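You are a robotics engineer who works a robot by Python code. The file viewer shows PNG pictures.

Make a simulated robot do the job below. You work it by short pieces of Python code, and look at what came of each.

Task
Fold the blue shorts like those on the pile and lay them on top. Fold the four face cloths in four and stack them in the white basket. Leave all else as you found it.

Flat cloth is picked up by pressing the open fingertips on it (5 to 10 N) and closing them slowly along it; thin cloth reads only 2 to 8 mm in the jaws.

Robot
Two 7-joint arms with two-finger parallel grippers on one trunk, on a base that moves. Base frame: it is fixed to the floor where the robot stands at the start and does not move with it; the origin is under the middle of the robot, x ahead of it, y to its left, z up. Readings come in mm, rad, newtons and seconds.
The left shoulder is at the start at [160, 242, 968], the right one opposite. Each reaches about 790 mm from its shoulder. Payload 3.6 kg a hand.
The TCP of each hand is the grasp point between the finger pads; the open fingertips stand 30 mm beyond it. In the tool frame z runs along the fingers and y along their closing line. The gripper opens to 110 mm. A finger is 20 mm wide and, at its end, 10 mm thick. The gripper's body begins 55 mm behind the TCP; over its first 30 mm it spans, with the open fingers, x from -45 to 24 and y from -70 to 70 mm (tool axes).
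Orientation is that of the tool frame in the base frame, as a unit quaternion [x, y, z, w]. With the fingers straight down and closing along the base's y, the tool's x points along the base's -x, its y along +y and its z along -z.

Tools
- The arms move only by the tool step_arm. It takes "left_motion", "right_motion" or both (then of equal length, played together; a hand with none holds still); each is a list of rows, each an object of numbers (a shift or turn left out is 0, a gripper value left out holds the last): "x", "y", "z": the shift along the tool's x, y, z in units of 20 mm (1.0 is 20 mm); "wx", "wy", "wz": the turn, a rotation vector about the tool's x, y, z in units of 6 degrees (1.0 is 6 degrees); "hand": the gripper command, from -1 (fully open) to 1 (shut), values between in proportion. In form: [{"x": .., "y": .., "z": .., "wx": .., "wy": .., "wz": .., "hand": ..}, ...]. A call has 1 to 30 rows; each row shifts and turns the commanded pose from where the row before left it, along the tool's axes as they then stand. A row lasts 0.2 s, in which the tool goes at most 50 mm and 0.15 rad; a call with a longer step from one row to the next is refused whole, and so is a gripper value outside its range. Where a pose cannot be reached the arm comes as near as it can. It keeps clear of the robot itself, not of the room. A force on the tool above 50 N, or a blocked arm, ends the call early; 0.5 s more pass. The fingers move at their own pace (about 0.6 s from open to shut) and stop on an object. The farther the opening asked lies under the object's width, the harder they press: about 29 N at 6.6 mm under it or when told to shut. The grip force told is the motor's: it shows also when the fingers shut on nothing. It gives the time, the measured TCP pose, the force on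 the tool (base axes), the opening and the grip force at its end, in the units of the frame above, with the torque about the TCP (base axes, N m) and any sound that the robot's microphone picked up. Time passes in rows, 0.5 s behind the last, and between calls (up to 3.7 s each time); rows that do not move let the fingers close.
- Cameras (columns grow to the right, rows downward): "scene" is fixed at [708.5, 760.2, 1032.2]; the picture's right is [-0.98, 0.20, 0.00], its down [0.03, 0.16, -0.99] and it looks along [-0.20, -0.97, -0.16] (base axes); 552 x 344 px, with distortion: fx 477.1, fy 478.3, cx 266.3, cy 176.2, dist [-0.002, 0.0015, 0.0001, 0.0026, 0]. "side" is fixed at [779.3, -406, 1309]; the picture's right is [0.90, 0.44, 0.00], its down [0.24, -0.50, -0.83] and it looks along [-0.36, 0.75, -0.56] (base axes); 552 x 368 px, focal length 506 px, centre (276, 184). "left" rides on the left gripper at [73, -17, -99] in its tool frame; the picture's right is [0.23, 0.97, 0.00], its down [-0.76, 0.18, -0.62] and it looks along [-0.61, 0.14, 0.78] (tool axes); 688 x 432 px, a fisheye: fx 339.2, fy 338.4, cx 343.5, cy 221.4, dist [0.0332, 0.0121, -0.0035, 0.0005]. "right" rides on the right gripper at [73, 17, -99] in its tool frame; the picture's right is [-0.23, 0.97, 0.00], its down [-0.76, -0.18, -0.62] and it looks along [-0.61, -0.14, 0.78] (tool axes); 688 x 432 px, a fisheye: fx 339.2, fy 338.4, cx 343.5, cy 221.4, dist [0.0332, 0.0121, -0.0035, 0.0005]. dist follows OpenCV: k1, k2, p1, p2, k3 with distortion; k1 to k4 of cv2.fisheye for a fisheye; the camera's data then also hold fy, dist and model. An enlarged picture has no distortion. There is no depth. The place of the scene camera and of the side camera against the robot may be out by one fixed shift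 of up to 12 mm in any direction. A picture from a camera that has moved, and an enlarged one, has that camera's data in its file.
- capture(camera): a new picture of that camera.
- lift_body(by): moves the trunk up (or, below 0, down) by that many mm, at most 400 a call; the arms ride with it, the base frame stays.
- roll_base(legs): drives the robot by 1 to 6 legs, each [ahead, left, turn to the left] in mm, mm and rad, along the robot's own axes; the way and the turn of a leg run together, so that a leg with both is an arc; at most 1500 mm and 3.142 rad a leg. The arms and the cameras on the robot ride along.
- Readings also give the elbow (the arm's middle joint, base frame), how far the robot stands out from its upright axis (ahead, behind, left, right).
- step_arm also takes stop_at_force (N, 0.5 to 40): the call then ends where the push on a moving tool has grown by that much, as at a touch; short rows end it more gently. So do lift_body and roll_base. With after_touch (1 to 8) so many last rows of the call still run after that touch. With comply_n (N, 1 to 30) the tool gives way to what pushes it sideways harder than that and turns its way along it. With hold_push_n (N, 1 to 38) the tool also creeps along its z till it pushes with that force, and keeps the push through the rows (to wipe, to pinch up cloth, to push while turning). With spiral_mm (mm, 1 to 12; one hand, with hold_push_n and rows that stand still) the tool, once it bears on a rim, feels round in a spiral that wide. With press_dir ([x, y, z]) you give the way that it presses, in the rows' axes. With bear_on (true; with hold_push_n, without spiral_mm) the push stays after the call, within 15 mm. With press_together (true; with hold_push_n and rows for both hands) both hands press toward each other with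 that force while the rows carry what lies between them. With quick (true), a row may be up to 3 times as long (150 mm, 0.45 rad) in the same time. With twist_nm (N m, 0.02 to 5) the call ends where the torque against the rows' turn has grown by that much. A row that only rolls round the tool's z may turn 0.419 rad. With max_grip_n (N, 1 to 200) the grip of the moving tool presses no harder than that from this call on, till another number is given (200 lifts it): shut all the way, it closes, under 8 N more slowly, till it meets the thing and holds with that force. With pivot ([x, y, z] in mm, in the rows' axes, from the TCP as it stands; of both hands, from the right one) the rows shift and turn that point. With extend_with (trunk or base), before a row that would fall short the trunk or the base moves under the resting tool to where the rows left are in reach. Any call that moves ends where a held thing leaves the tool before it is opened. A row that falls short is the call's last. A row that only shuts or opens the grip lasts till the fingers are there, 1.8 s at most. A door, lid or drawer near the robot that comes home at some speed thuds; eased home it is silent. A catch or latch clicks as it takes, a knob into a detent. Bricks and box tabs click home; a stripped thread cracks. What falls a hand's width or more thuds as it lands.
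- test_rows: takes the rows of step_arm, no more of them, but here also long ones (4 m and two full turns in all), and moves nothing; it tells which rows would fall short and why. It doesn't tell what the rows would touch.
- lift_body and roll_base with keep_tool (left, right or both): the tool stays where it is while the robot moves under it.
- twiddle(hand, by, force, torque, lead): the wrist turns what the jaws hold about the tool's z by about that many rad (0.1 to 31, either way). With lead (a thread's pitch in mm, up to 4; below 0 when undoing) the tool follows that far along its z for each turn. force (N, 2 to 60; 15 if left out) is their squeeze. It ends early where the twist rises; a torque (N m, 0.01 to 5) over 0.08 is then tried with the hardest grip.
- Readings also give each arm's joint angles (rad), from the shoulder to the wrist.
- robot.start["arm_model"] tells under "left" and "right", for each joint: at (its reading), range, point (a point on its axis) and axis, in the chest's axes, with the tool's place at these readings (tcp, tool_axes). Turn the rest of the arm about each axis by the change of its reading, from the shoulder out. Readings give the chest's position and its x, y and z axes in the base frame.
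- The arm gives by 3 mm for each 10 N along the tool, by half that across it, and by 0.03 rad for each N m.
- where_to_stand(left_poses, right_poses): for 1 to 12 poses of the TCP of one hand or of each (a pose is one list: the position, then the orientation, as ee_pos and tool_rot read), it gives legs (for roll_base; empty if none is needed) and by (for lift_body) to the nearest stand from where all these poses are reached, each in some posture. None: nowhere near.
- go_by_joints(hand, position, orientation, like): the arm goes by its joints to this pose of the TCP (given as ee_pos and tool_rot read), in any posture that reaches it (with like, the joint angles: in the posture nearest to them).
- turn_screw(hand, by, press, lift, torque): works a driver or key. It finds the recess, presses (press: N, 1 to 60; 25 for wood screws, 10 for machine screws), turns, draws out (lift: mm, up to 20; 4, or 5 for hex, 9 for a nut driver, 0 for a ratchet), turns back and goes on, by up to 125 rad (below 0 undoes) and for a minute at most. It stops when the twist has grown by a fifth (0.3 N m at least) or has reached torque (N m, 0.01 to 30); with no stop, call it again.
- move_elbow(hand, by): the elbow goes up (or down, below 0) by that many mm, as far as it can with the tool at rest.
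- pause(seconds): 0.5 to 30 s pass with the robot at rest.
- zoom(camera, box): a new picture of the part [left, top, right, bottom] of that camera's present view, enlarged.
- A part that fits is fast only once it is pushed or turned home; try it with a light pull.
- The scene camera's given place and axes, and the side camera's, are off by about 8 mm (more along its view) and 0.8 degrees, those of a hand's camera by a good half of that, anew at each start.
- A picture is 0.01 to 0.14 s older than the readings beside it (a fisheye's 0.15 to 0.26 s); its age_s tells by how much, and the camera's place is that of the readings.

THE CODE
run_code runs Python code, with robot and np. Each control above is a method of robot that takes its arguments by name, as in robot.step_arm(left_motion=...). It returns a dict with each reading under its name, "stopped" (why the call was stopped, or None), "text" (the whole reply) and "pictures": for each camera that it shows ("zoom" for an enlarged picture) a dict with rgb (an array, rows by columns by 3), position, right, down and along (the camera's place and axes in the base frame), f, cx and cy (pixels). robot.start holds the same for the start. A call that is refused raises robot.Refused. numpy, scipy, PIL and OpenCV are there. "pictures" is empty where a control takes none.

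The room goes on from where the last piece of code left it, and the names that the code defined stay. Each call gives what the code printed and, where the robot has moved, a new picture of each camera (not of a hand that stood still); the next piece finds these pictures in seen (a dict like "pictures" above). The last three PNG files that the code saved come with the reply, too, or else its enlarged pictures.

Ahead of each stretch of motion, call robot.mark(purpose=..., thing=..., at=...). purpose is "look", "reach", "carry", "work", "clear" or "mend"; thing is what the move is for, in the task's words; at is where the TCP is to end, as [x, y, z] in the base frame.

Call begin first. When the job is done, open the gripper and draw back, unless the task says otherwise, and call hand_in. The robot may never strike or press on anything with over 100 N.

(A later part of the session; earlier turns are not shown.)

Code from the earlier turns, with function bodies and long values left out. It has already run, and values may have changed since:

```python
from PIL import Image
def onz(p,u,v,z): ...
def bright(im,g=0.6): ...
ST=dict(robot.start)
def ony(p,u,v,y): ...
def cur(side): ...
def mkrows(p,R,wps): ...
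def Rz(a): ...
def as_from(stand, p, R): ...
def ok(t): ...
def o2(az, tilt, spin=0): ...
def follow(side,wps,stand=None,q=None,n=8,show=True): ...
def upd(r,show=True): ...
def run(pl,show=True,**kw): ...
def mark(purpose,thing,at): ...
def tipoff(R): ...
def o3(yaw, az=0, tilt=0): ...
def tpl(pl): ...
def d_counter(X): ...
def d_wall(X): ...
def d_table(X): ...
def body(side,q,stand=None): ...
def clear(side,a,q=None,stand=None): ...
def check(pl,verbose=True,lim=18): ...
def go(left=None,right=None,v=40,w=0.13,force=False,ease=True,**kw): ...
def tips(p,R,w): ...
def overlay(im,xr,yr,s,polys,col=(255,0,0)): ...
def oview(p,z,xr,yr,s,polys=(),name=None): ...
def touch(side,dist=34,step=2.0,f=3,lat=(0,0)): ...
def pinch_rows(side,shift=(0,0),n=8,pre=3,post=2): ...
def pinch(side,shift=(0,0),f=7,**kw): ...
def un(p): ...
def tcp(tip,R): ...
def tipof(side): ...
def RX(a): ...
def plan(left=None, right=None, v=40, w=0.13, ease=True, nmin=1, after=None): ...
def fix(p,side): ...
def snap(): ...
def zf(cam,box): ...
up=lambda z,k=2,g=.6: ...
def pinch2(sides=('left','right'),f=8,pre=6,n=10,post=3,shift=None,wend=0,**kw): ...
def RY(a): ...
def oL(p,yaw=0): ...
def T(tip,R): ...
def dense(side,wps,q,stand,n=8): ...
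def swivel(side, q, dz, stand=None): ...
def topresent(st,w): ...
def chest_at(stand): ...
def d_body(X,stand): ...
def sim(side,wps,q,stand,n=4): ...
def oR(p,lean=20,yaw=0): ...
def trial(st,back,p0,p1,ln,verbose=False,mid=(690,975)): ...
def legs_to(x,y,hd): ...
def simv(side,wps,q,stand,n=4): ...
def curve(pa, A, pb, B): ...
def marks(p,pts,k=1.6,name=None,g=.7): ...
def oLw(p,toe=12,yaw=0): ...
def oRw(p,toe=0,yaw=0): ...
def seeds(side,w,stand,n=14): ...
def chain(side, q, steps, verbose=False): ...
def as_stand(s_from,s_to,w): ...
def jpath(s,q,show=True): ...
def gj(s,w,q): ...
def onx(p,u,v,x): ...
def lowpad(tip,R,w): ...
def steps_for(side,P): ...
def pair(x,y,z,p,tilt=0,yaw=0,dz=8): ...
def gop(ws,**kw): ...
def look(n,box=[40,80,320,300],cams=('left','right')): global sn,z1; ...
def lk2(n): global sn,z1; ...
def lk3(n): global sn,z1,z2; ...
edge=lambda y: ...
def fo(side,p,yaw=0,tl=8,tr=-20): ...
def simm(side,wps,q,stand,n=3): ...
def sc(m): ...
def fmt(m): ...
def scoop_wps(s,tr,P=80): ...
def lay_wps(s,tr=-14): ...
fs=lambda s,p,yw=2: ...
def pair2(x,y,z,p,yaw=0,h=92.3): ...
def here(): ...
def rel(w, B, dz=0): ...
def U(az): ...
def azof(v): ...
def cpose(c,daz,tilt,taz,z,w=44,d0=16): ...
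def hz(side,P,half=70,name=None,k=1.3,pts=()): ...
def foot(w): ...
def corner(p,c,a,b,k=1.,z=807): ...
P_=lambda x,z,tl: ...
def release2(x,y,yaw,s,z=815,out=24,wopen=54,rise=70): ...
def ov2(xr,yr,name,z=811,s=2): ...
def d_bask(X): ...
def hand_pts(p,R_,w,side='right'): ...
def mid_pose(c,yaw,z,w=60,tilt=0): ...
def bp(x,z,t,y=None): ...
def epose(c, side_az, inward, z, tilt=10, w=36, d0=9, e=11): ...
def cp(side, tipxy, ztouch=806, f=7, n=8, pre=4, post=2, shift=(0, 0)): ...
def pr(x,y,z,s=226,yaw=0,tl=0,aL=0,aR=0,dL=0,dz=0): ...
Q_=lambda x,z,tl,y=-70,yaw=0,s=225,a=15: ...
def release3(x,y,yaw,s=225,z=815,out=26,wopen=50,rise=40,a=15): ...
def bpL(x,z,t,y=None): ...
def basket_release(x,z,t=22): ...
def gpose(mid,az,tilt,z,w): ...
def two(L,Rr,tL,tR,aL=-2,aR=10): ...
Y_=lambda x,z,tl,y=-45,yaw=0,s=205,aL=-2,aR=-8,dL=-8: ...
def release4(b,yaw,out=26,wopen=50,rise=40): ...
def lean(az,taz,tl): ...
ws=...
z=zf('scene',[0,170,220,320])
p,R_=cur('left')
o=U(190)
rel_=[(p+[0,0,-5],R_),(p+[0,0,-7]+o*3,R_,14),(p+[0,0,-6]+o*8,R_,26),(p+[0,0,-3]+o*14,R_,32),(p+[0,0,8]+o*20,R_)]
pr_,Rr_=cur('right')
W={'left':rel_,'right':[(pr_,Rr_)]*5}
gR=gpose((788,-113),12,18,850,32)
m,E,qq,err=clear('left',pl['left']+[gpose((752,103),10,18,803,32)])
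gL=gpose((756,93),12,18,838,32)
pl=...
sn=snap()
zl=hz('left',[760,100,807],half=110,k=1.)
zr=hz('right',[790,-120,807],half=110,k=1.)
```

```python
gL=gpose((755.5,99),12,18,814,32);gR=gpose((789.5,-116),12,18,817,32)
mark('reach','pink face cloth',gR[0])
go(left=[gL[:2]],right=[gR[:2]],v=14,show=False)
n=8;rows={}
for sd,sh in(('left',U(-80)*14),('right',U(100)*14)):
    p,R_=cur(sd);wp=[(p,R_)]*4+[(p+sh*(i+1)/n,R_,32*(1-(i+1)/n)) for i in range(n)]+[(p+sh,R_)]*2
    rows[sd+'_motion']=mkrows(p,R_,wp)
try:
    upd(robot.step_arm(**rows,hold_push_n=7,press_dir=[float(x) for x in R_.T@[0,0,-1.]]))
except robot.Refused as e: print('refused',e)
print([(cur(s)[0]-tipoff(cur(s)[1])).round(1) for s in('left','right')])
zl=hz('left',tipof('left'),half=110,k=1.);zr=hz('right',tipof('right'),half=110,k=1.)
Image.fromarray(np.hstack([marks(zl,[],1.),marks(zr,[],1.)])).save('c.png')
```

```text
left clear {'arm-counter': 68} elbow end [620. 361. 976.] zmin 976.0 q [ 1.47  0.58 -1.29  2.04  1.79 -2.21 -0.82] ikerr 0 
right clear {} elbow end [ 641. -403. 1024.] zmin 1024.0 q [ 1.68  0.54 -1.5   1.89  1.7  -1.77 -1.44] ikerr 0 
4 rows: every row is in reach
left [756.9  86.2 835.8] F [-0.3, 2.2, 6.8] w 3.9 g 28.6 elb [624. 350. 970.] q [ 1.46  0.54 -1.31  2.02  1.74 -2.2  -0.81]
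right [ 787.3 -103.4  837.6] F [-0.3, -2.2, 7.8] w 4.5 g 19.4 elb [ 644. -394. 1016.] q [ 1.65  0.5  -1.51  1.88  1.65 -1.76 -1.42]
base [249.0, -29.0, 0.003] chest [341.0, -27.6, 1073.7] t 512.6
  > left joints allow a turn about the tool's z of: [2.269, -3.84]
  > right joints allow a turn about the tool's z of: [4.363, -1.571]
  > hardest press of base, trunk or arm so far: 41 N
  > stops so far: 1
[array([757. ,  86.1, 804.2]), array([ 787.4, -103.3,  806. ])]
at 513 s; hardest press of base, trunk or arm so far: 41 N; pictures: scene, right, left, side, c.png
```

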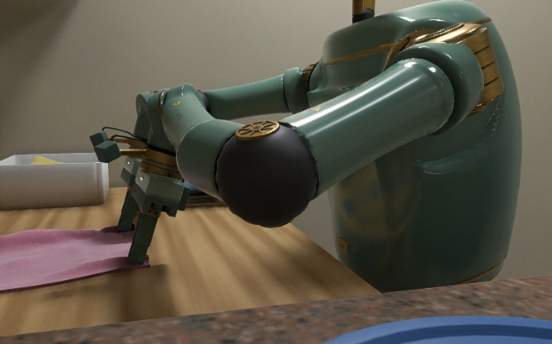

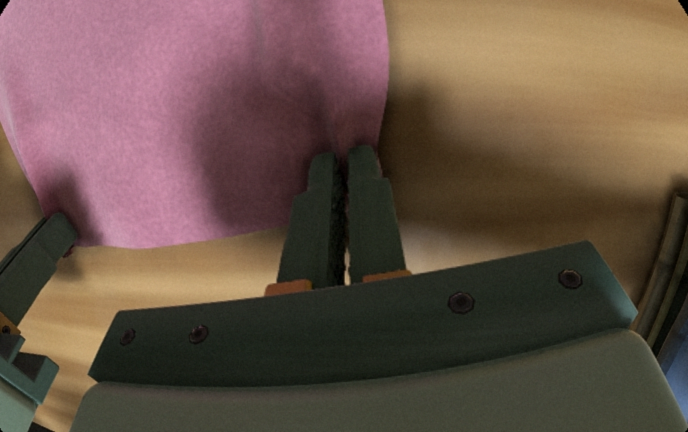

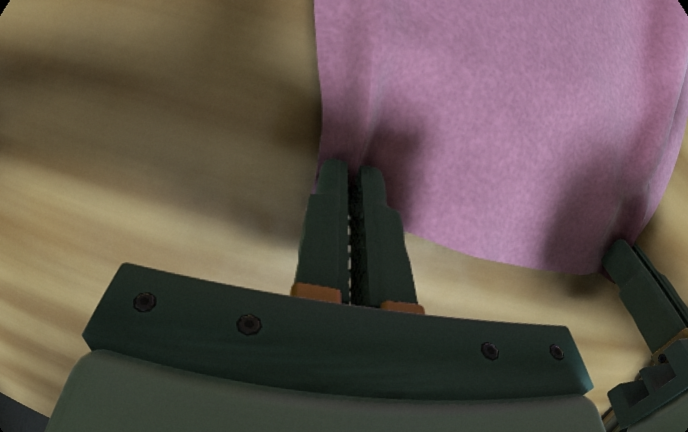

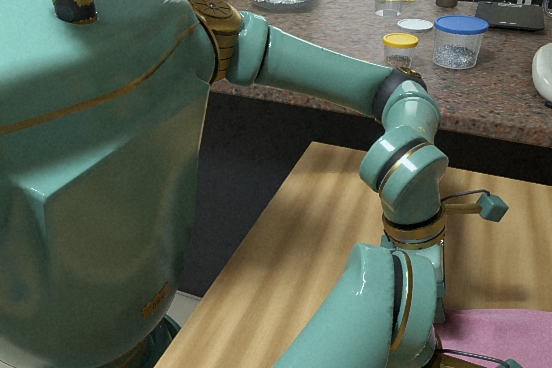

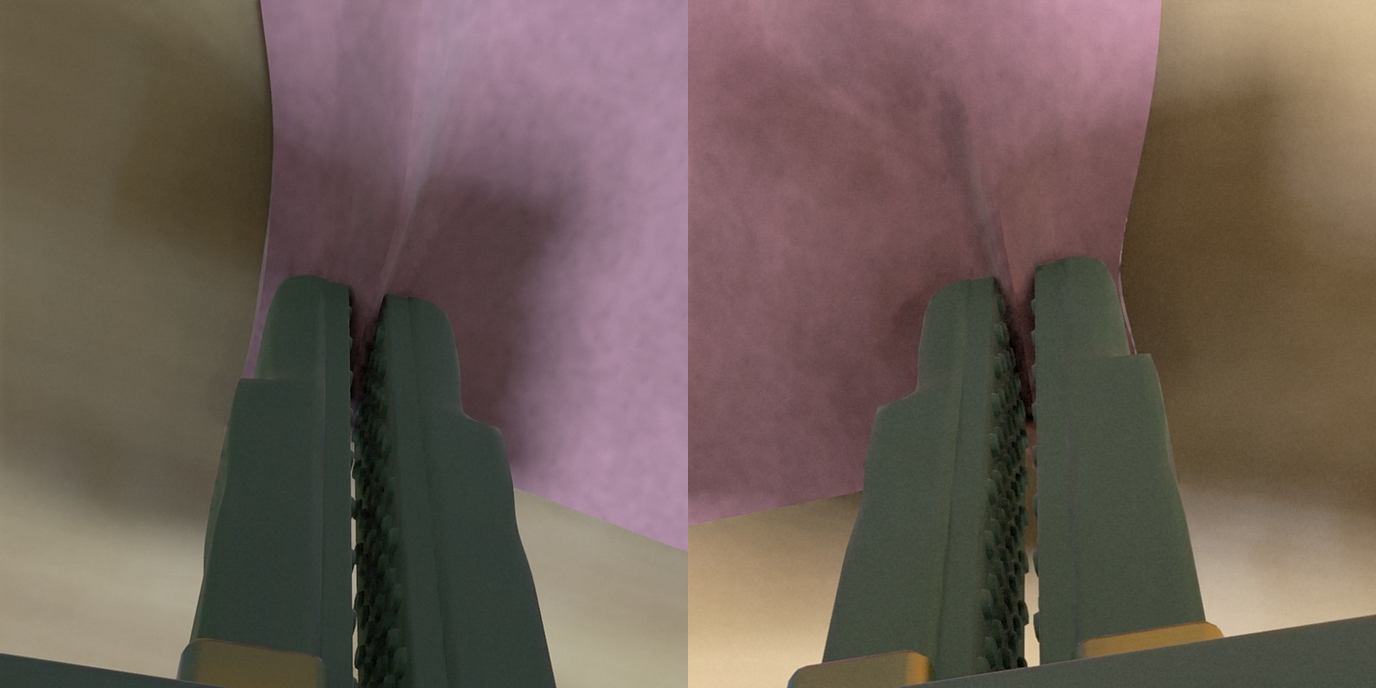

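```python
P_=lambda x,z,tl,y=-45,yaw=0,s=195,a=4:pr(x,y,z,s=s,yaw=yaw,tl=tl,aL=a,aR=a)
ws=[P_(772,862,19,y=-13,yaw=8,s=193),P_(738,970,23,y=-30,yaw=4,s=194),P_(700,1058,27,y=-42,yaw=1),P_(690,1087,28)]
mark('work','pink face cloth',ws[-1][1][0]);gop(ws,v=32)
sn=snap()
z=zf('scene',[60,40,320,290]);Image.fromarray(up(z,2,.75)).save('b.png')
```

```text
left clear {} elbow end [ 617.  330. 1204.] zmin 980.0 q [ 2.29  0.46 -1.25  2.09  2.57 -2.35 -0.56] ikerr 0 
right clear {} elbow end [ 576. -427. 1232.] zmin 1027.0 q [ 2.47  0.62 -1.44  2.16  2.49 -2.08 -0.81] ikerr 0 
11 rows: every row is in reach
left [ 678.4   51.7 1111.4] F [-0.6, -0.1, -1.1] w 3.9 g 28.8 elb [ 618.  330. 1204.] q [ 2.28  0.46 -1.26  2.09  2.55 -2.33 -0.57]
right [ 678.  -141.3 1110.3] F [0.1, 0.4, 0.1] w 4.2 g 19.5 elb [ 577. -426. 1235.] q [ 2.48  0.62 -1.46  2.16  2.48 -2.06 -0.82]
base [249.0, -29.0, 0.003] chest [340.9, -27.7, 1075.8] t 515.5
  > left joints allow a turn about the tool's z of: [2.793, -4.189]
  > right joints allow a turn about the tool's z of: [4.189, -2.618]
  > hardest press of base, trunk or arm so far: 41 N
  > stops so far: 1
at 516 s; hardest press of base, trunk or arm so far: 41 N; pictures: scene, right, left, side, b.png
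```

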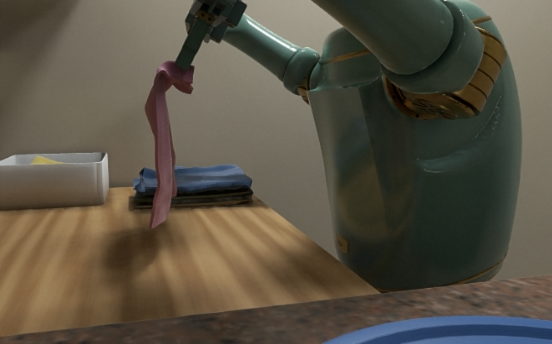

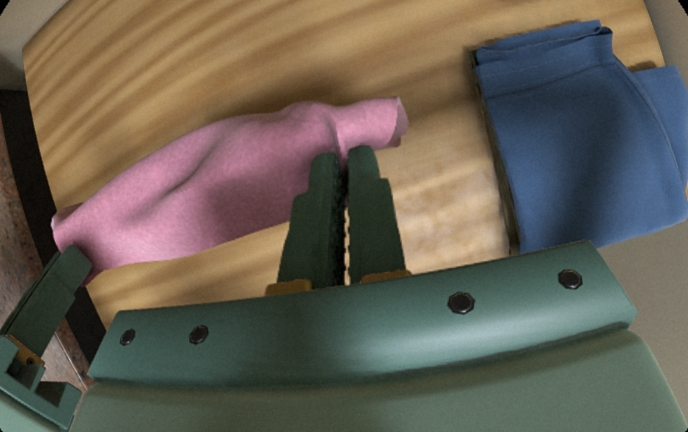

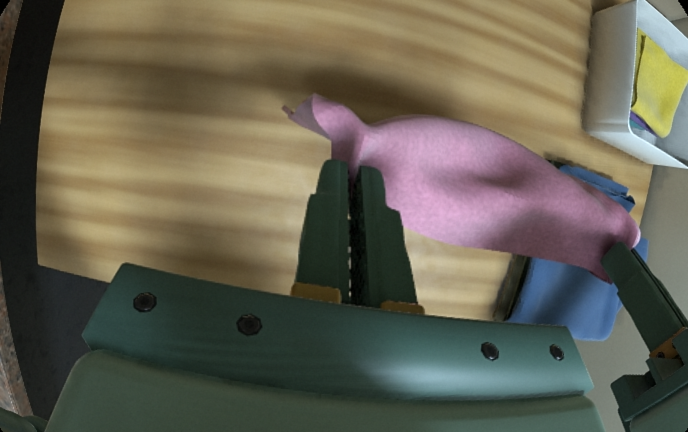

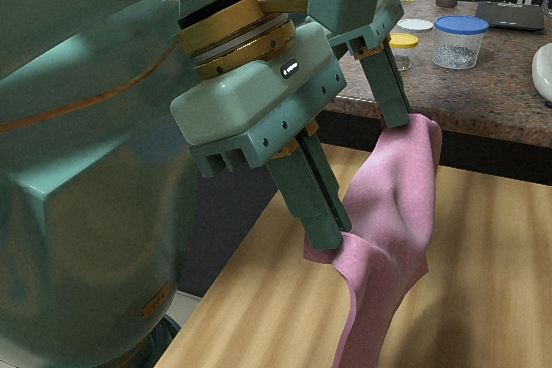

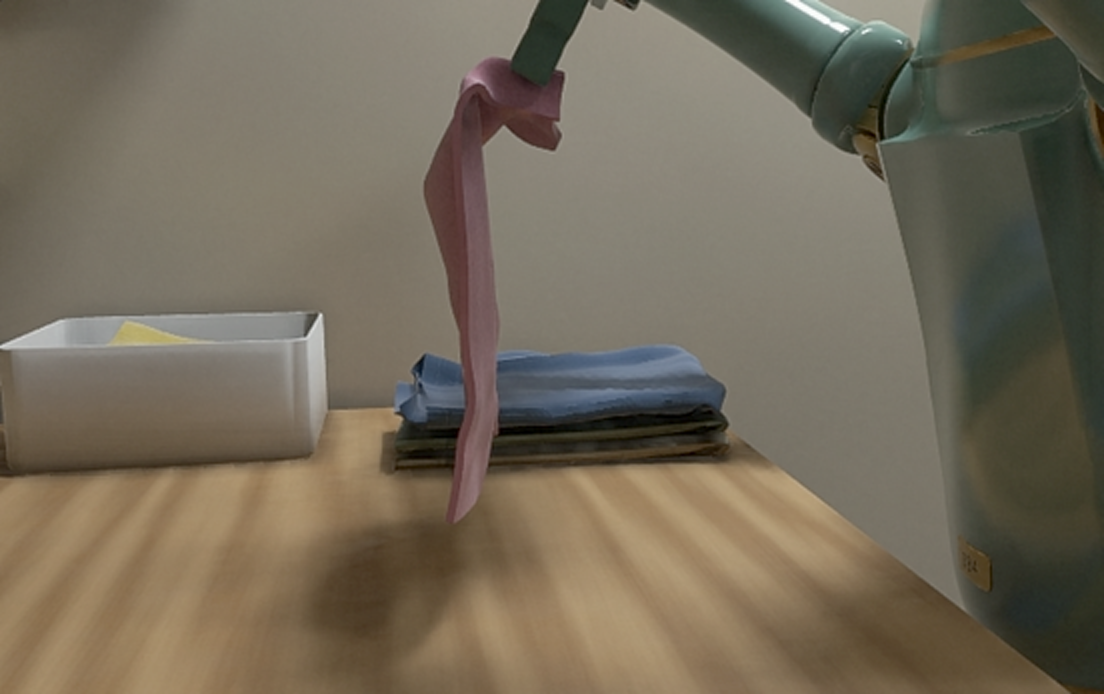

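```python
print(ony(z,452/2,520/2,95).round(),ony(z,497/2,435/2,-185).round())
P_=lambda x,z,tl,y=-45,yaw=0,s=199,a=4:pr(x,y,z,s=s,yaw=yaw,tl=tl,aL=a,aR=a)
ws=[P_(688,1056,26),P_(740,1037,22),P_(802,1007,19),P_(856,958,18),P_(900,908,18),P_(920,884,18)]
mark('work','pink face cloth',ws[-1][1][0]);gop(ws,v=26)
sn=snap()
z=zf('scene',[0,130,220,290]);Image.fromarray(up(z,2,.75)).save('b.png')
ov2((680,980),(-240,160),'a.png',z=807,s=2)
```

```text
[734.  95. 853.] [ 711. -185.  839.]
left clear {} elbow end [661. 248. 995.] zmin 995.0 q [ 1.54  0.18 -0.97  1.26  1.62 -2.19 -1.48] ikerr 0 
right clear {} elbow end [ 660. -359. 1059.] zmin 1059.0 q [ 1.78  0.38 -1.41  1.33  1.81 -1.83 -1.56] ikerr 0 
14 rows: every row is in reach
left [911.2  54.1 911.2] F [-0.8, -0.3, -0.9] w 3.9 g 28.8 elb [663. 250. 998.] q [ 1.56  0.19 -1.    1.26  1.64 -2.18 -1.48]
right [ 911.  -144.1  912.4] F [0.1, 0.1, 0.2] w 4.2 g 19.0 elb [ 661. -360. 1060.] q [ 1.79  0.39 -1.42  1.34  1.82 -1.82 -1.56]
base [249.0, -29.0, 0.003] chest [342.0, -27.9, 1074.1] t 520.0
  > left joints allow a turn about the tool's z of: [1.396, -4.538]
  > right joints allow a turn about the tool's z of: [4.712, -1.396]
  > hardest press of base, trunk or arm so far: 41 N
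  > stops so far: 1
at 520 s; hardest press of base, trunk or arm so far: 41 N; pictures: scene, right, left, side, b.png, a.png
```

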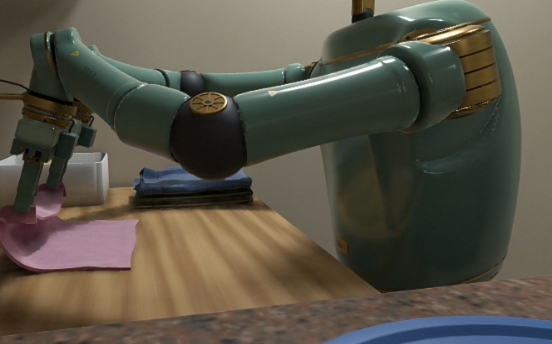

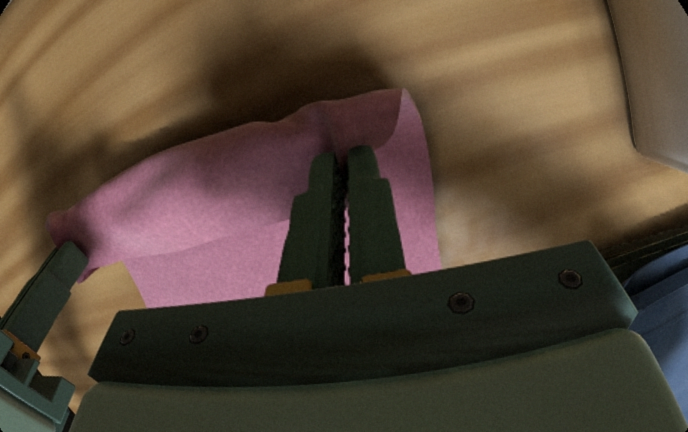

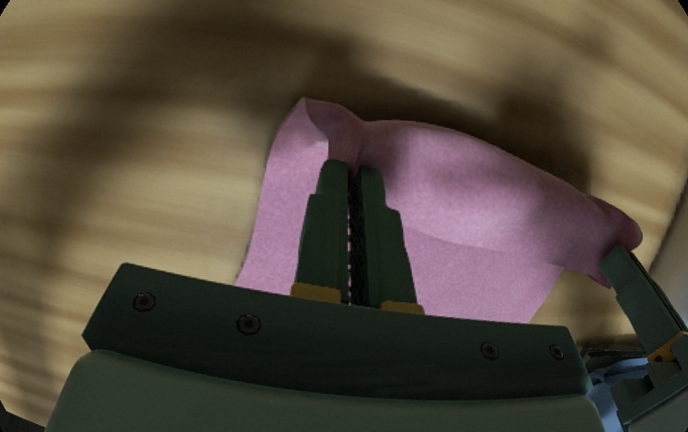

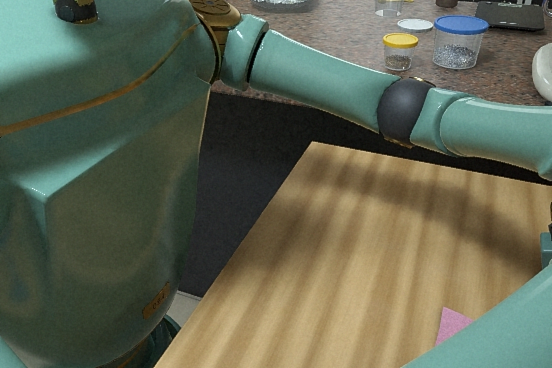

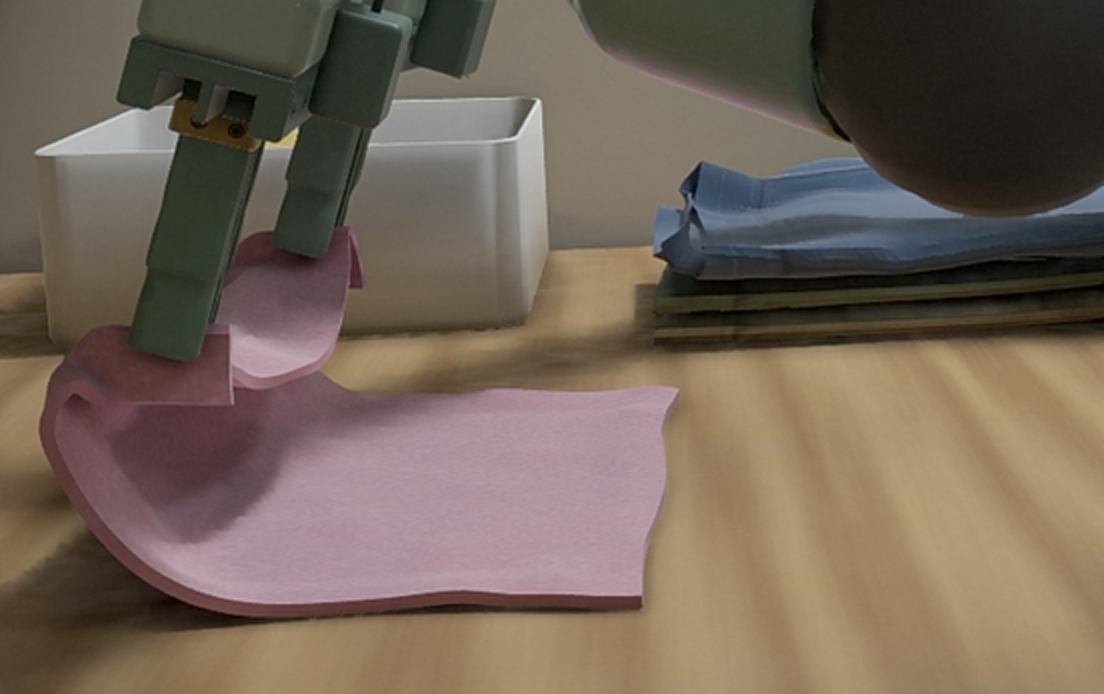

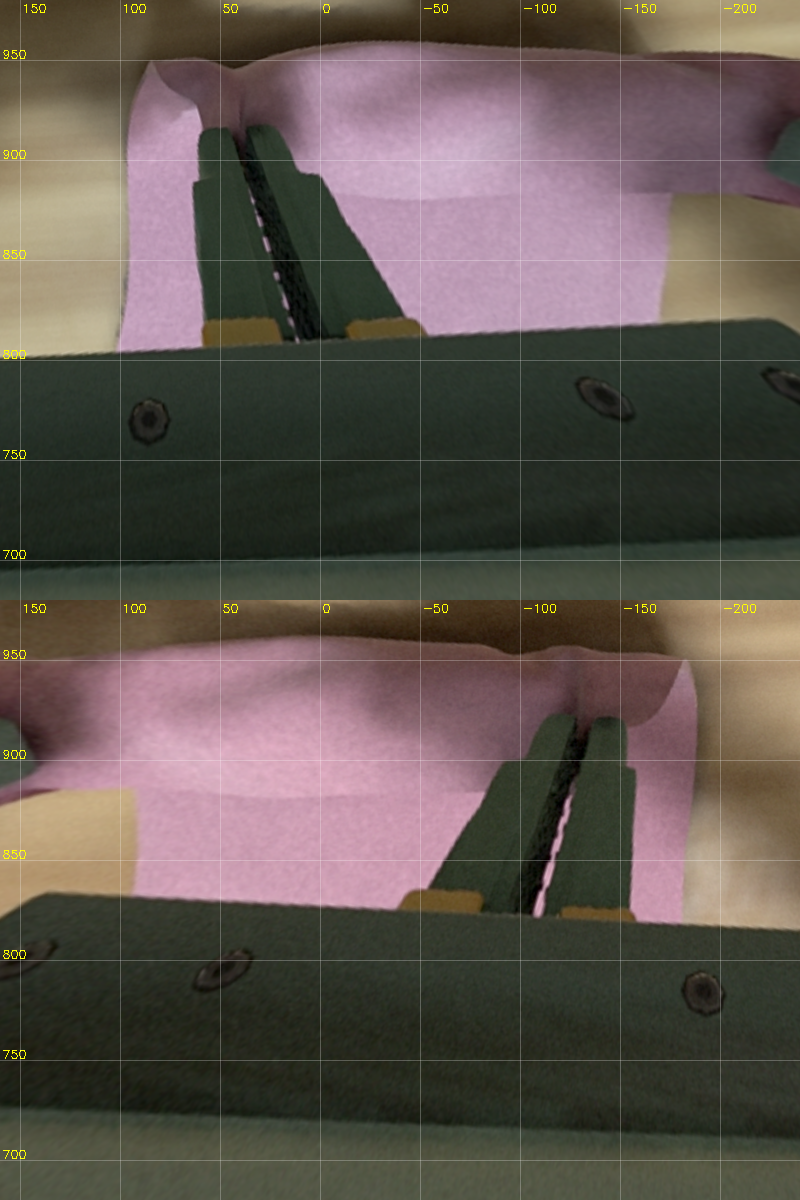

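```python
print(ony(z,641/2,600/2,102).round(),ony(z,678/2,388/2,-176).round())
ws=[P_(934,874,19,y=-43,s=203),P_(930,862,18,y=-42,s=206),P_(876,855,17,y=-40,s=207),P_(826,842,16,y=-39,s=207),P_(799,828,15,y=-39,s=207)]
mark('work','pink face cloth',ws[-1][1][0]);gop(ws,v=22)
sn=snap()
Image.fromarray(up(zf('scene',[10,170,190,300]),2,.75)).save('b.png')
ov2((700,980),(-240,160),'a.png',z=808,s=2)
```

```text
[768. 102. 798.] [ 772. -176.  798.]
left clear {} elbow end [632. 319. 956.] zmin 956.0 q [ 1.4   0.42 -1.13  1.84  1.81 -2.28 -1.05] ikerr 0 
right clear {} elbow end [ 638. -413. 1040.] zmin 1040.0 q [ 1.73  0.57 -1.53  1.87  1.8  -1.83 -1.18] ikerr 0 
9 rows: every row is in reach
left [790.5  64.4 856.1] F [-0.5, -1.8, -1.2] w 3.9 g 29.1 elb [633. 320. 956.] q [ 1.41  0.43 -1.13  1.84  1.81 -2.28 -1.05]
right [ 790.5 -142.9  857.8] F [0.1, 1.9, 0.4] w 4.2 g 19.0 elb [ 638. -413. 1039.] q [ 1.73  0.57 -1.52  1.89  1.81 -1.84 -1.18]
base [249.0, -29.0, 0.003] chest [342.4, -27.8, 1073.2] t 522.3
  > left joints allow a turn about the tool's z of: [2.094, -4.189]
  > right joints allow a turn about the tool's z of: [4.189, -1.92]
  > hardest press of base, trunk or arm so far: 41 N
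  > stops so far: 1
at 522 s; hardest press of base, trunk or arm so far: 41 N; pictures: scene, right, left, side, b.png, a.png
```

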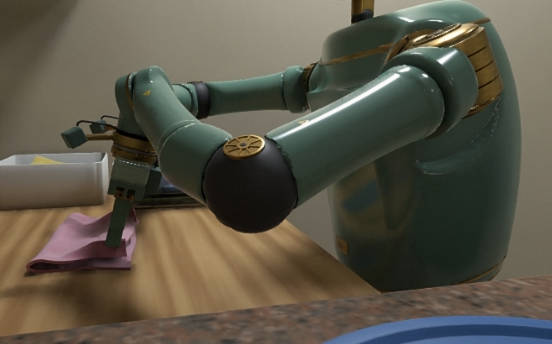

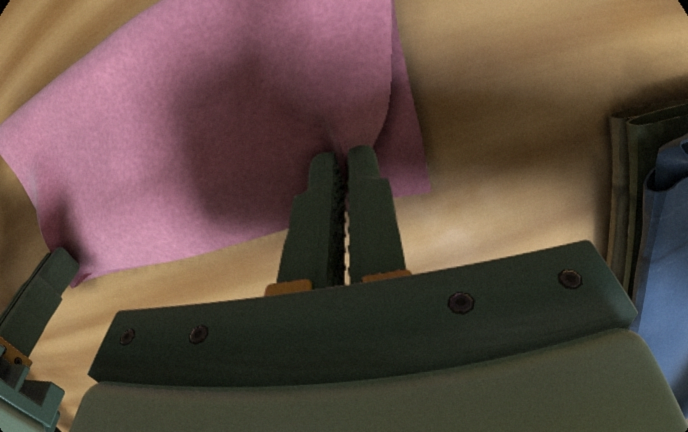

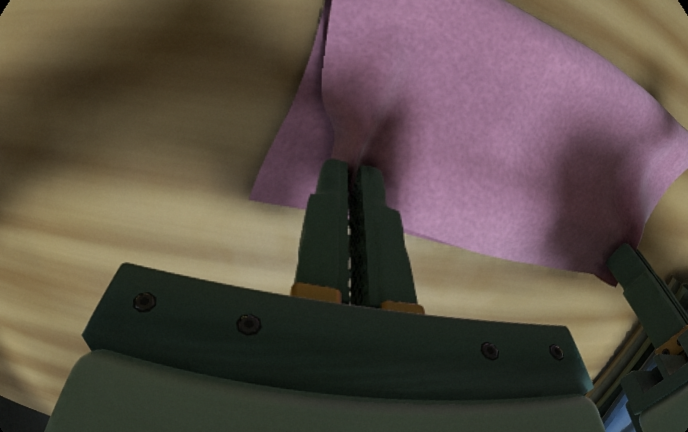

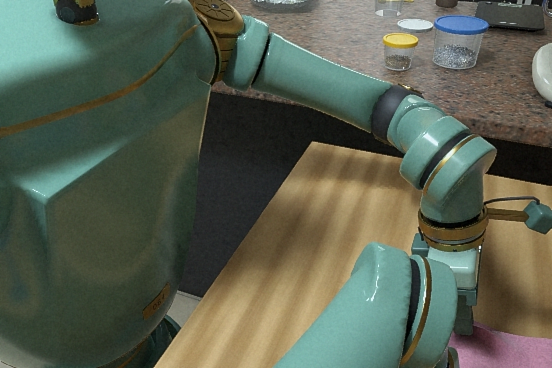

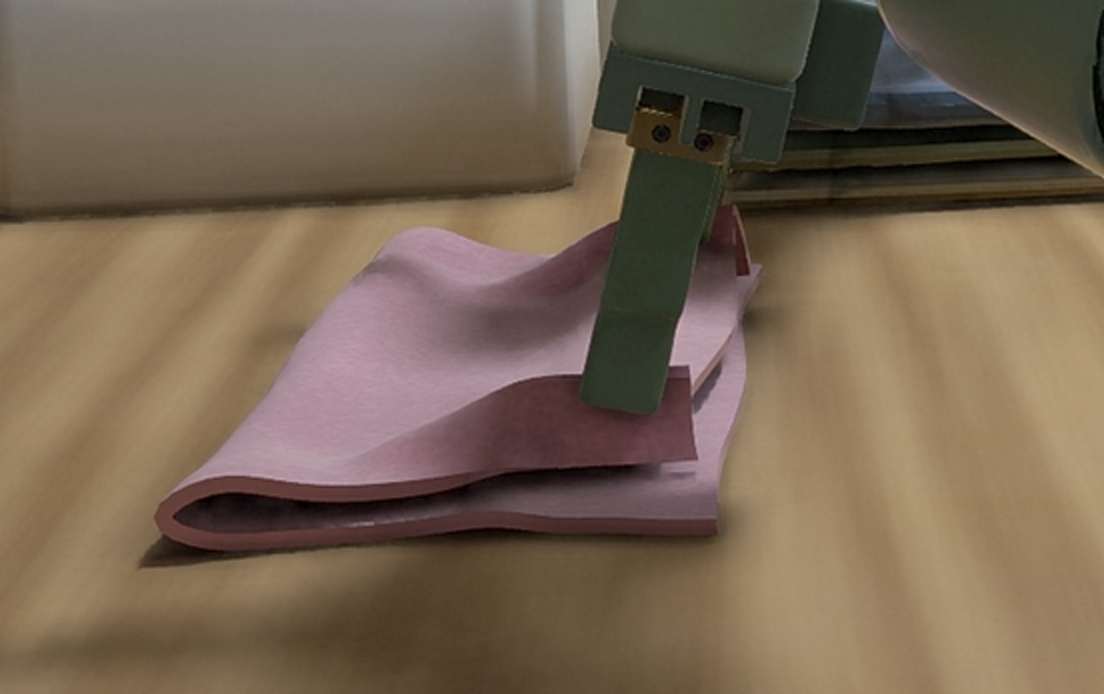

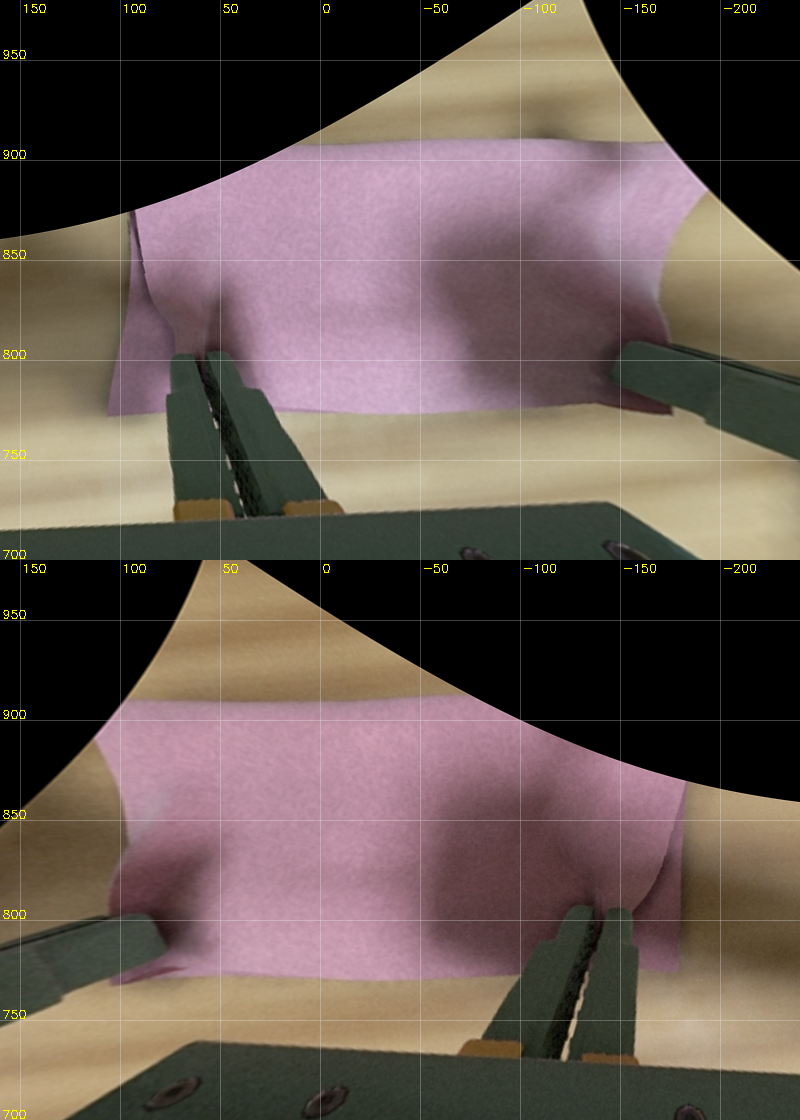

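```python
sn=snap()
print(tipof('left').round(1),tipof('right').round(1),ST['left_width'],ST['right_width'],np.round(sn['left']['position']),np.round(sn['right']['position']))
Image.fromarray(up(zf('scene',[10,170,190,300]),2,.75)).save('b.png')
b=P_(796,818,15,y=-38,s=207)
W={}
for i,(sd,az_) in enumerate((('left',95),('right',-95))):
    p,R_=b[i];o=U(az_)
    W[sd]=[(p+[0,0,7],R_),(p+o*4+[0,0,5],R_,13),(p+o*9+[0,0,3],R_,21),(p+o*15+[0,0,1],R_,32),(p+o*21,R_,42),(p+o*26,R_,50),(p+o*31,R_),(p+o*33+[0,0,10],R_),(p+o*30+[0,0,28],R_)]
mR=mid_pose((841,-38),-180,850,w=60)
hL=T([800,215,960],o2(0,20))
wsR=[T([805,-140,885],RY(-10)@o2(-45,0)),T([828,-80,878],RY(-3)@o2(-115,0)),mR]
wsL=[(W['left'][-1][0]+[0,45,55],W['left'][-1][1]),T([799,200,955],o2(0,20)),hL]
pl=plan(left=wsL,right=wsR,after=W,v=35);print(check(pl,lim=30))
plq=plan(left=wsL,right=wsR,after=W,v=35,w=0.27);print(len(plq['right']))
```

```text
[797.3  64.3 831. ] [ 797.3 -143.   832.7] 3.9 4.2 [838.  89. 969.] [ 836. -163.  972.]
left clear {'arm-counter': 67} elbow end [ 584.  429. 1030.] zmin 948.0 q [ 1.6   0.83 -0.94  1.98  2.17 -2.38 -1.27] ikerr 0 
right clear {} elbow end [ 667. -260. 1135.] zmin 1032.0 q [ 2.1   0.06 -2.01  1.17  2.44 -1.55  1.46] ikerr 0 
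34 rows: every row is in reach
True
22
at 522 s; hardest press of base, trunk or arm so far: 41 N; pictures: scene, side, b.png
```

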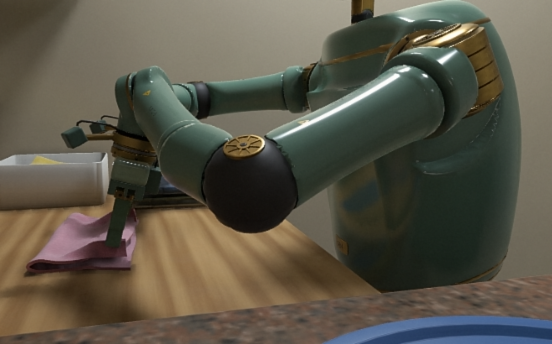

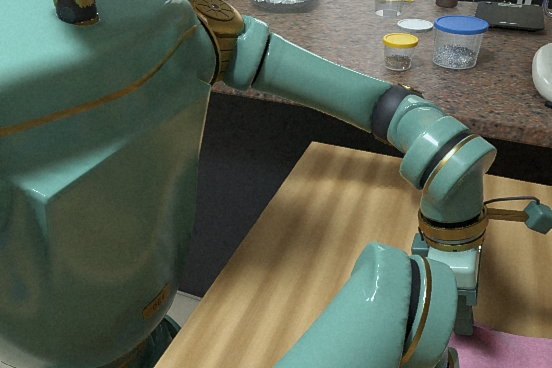

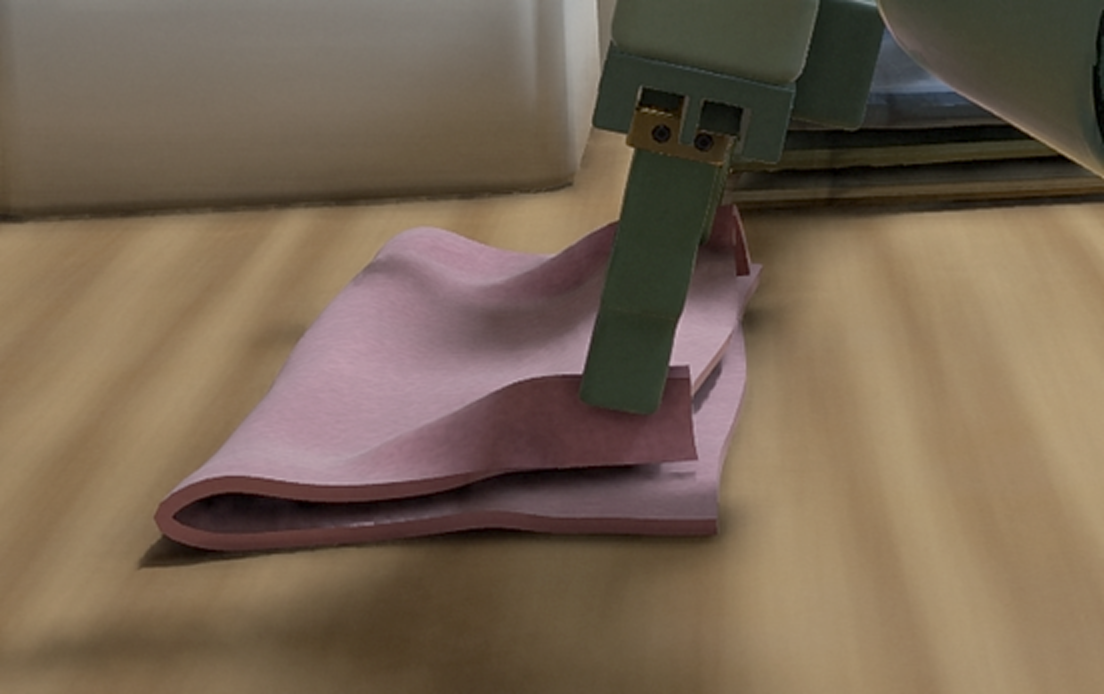

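```python
wsL[-1]=hL+(100,)
plq=plan(left=wsL,right=wsR,after=W,v=35,w=0.27)
mark('clear','pink face cloth',W['right'][-1][0])
r=run({s:plq[s][:9] for s in plq},show=False)
if not r['stopped']:
    mark('reach','pink face cloth',mR[0])
    run({s:plq[s][9:] for s in plq},quick=True)
sn=snap()
Image.fromarray(up(zf('scene',[10,170,190,300]),2,.75)).save('b.png')
oview(sn['right'],812,(700,980),(-240,160),2,name='a.png',polys=[np.array(f) for f in tips(*cur('right'),60)]);
```

```text
left [791.9 215.  984.6] F [-0.7, 0.0, -1.2] w 100.0 g 0.0 elb [ 584.  429. 1029.] q [ 1.59  0.83 -0.93  1.98  2.17 -2.39 -1.26]
right [841.8 -37.8 880.1] F [0.9, 0.3, -0.2] w 60.2 g 0.1 elb [ 667. -260. 1136.] q [ 2.1   0.06 -2.    1.17  2.44 -1.55  1.46]
base [249.0, -29.0, 0.003] chest [342.4, -27.7, 1073.4] t 527.8
  > left joints allow a turn about the tool's z of: [1.92, -4.538]
  > right joints allow a turn about the tool's z of: [1.745, -4.887]
  > hardest press of base, trunk or arm so far: 41 N
  > stops so far: 1
at 528 s; hardest press of base, trunk or arm so far: 41 N; pictures: scene, right, left, side, b.png, a.png
```

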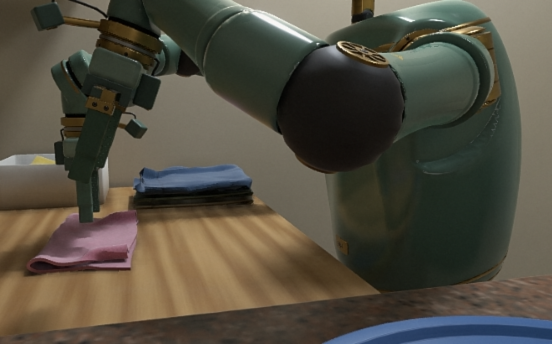

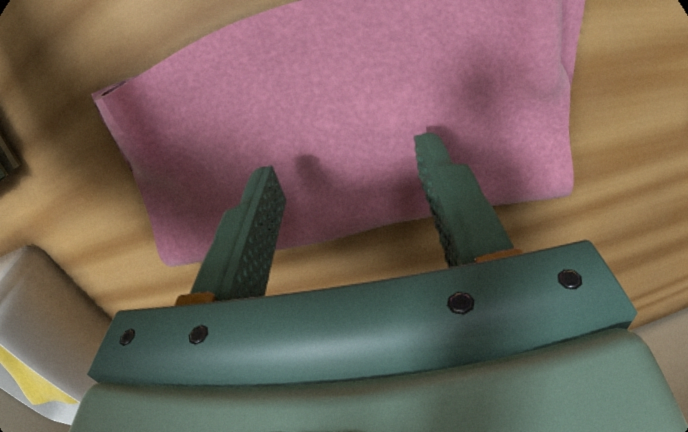

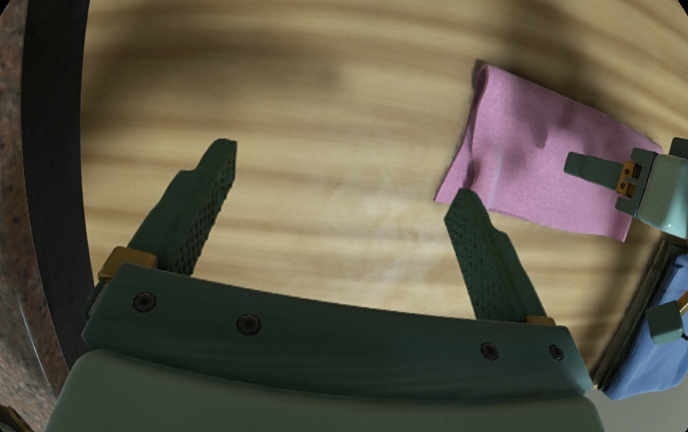

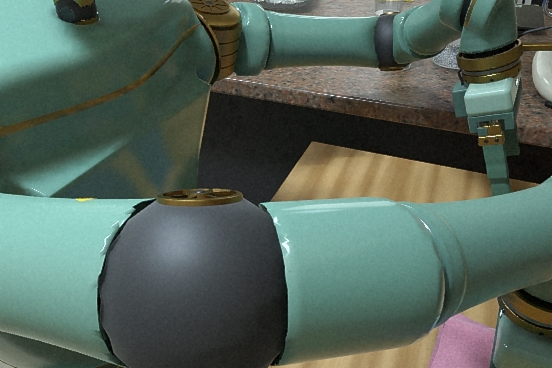

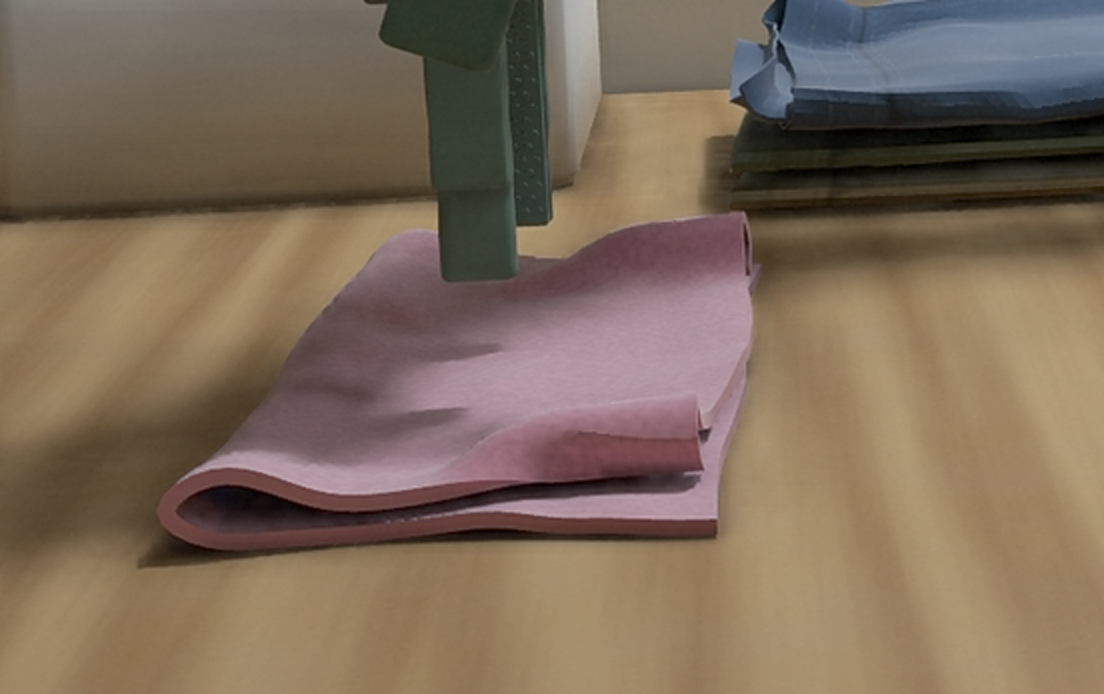

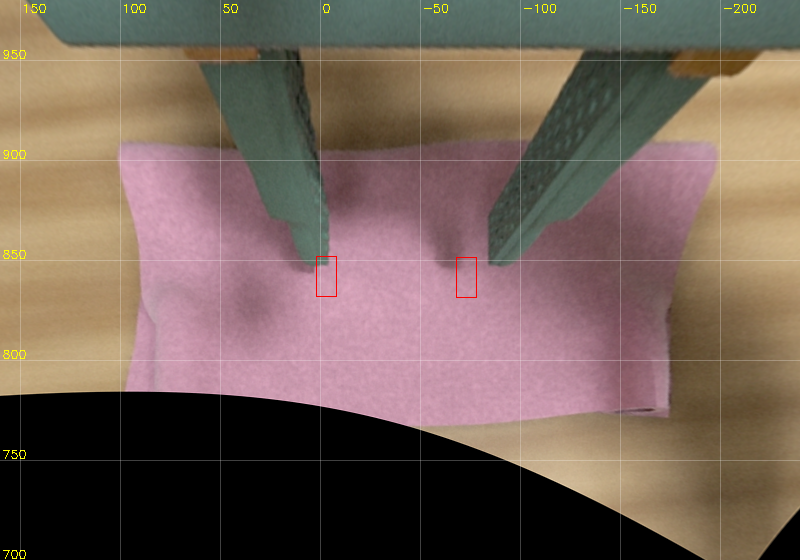

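```python
mark('reach','pink face cloth',[839,-43,839])
cp('right',(839,-43),ztouch=810,f=8)
print(ST['right_width'])
if 7<ST['right_width']<14:
    ws=[T([839,-43,880],o2(-180,0)),T([842,-47,978],o2(-176,2))]
    ws[1]=T([842,-47,978],RY(-2)@o2(-176,0))
    mark('work','pink face cloth',ws[-1][0]);go(right=ws,v=28)
sn=snap()
Image.fromarray(up(zf('scene',[0,100,200,260]),2,.75)).save('b.png')
zl=hz('left',[835,-30,900],half=100,k=1.5,name='a.png')
```

```text
left [791. 215. 985.] F [-0.8, 0.0, -1.0] w 100.0 g 0.1 elb [ 584.  429. 1029.] q [ 1.59  0.83 -0.93  1.98  2.17 -2.39 -1.26]
right [838.5 -42.6 840. ] F [-0.6, 0.8, 7.8] w 9.5 g 28.6 elb [ 671. -265. 1113.] q [ 2.02  0.07 -2.02  1.2   2.34 -1.47  1.45]
base [249.0, -29.0, 0.003] chest [341.5, -27.6, 1073.4] t 532.4
  > right joints allow a turn about the tool's z of: [1.92, -4.887]
  > hardest press of base, trunk or arm so far: 41 N
  > stops so far: 1
tip at [838.6 -42.4 810. ]
9.5
right clear {} elbow end [ 647. -267. 1197.] zmin 1121.0 q [ 2.29  0.08 -1.92  1.13  2.64 -1.8   1.44] ikerr 0 
7 rows: every row is in reach
left [791.9 215.4 984.8] F [-0.7, -0.2, -1.1] w 100.0 g 0.1 elb [ 585.  429. 1029.] q [ 1.59  0.83 -0.93  1.98  2.17 -2.39 -1.26]
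right [841.6 -46.9 999.9] F [0.7, 0.5, -0.8] w 9.0 g 28.3 elb [ 649. -268. 1192.] q [ 2.28  0.09 -1.9   1.13  2.62 -1.81  1.46]
base [249.0, -29.0, 0.003] chest [342.1, -27.6, 1073.3] t 534.5
  > right joints allow a turn about the tool's z of: [1.745, -5.061]
  > hardest press of base, trunk or arm so far: 41 N
  > stops so far: 1
at 536 s; hardest press of base, trunk or arm so far: 41 N; pictures: scene, right, side, b.png, a.png
```

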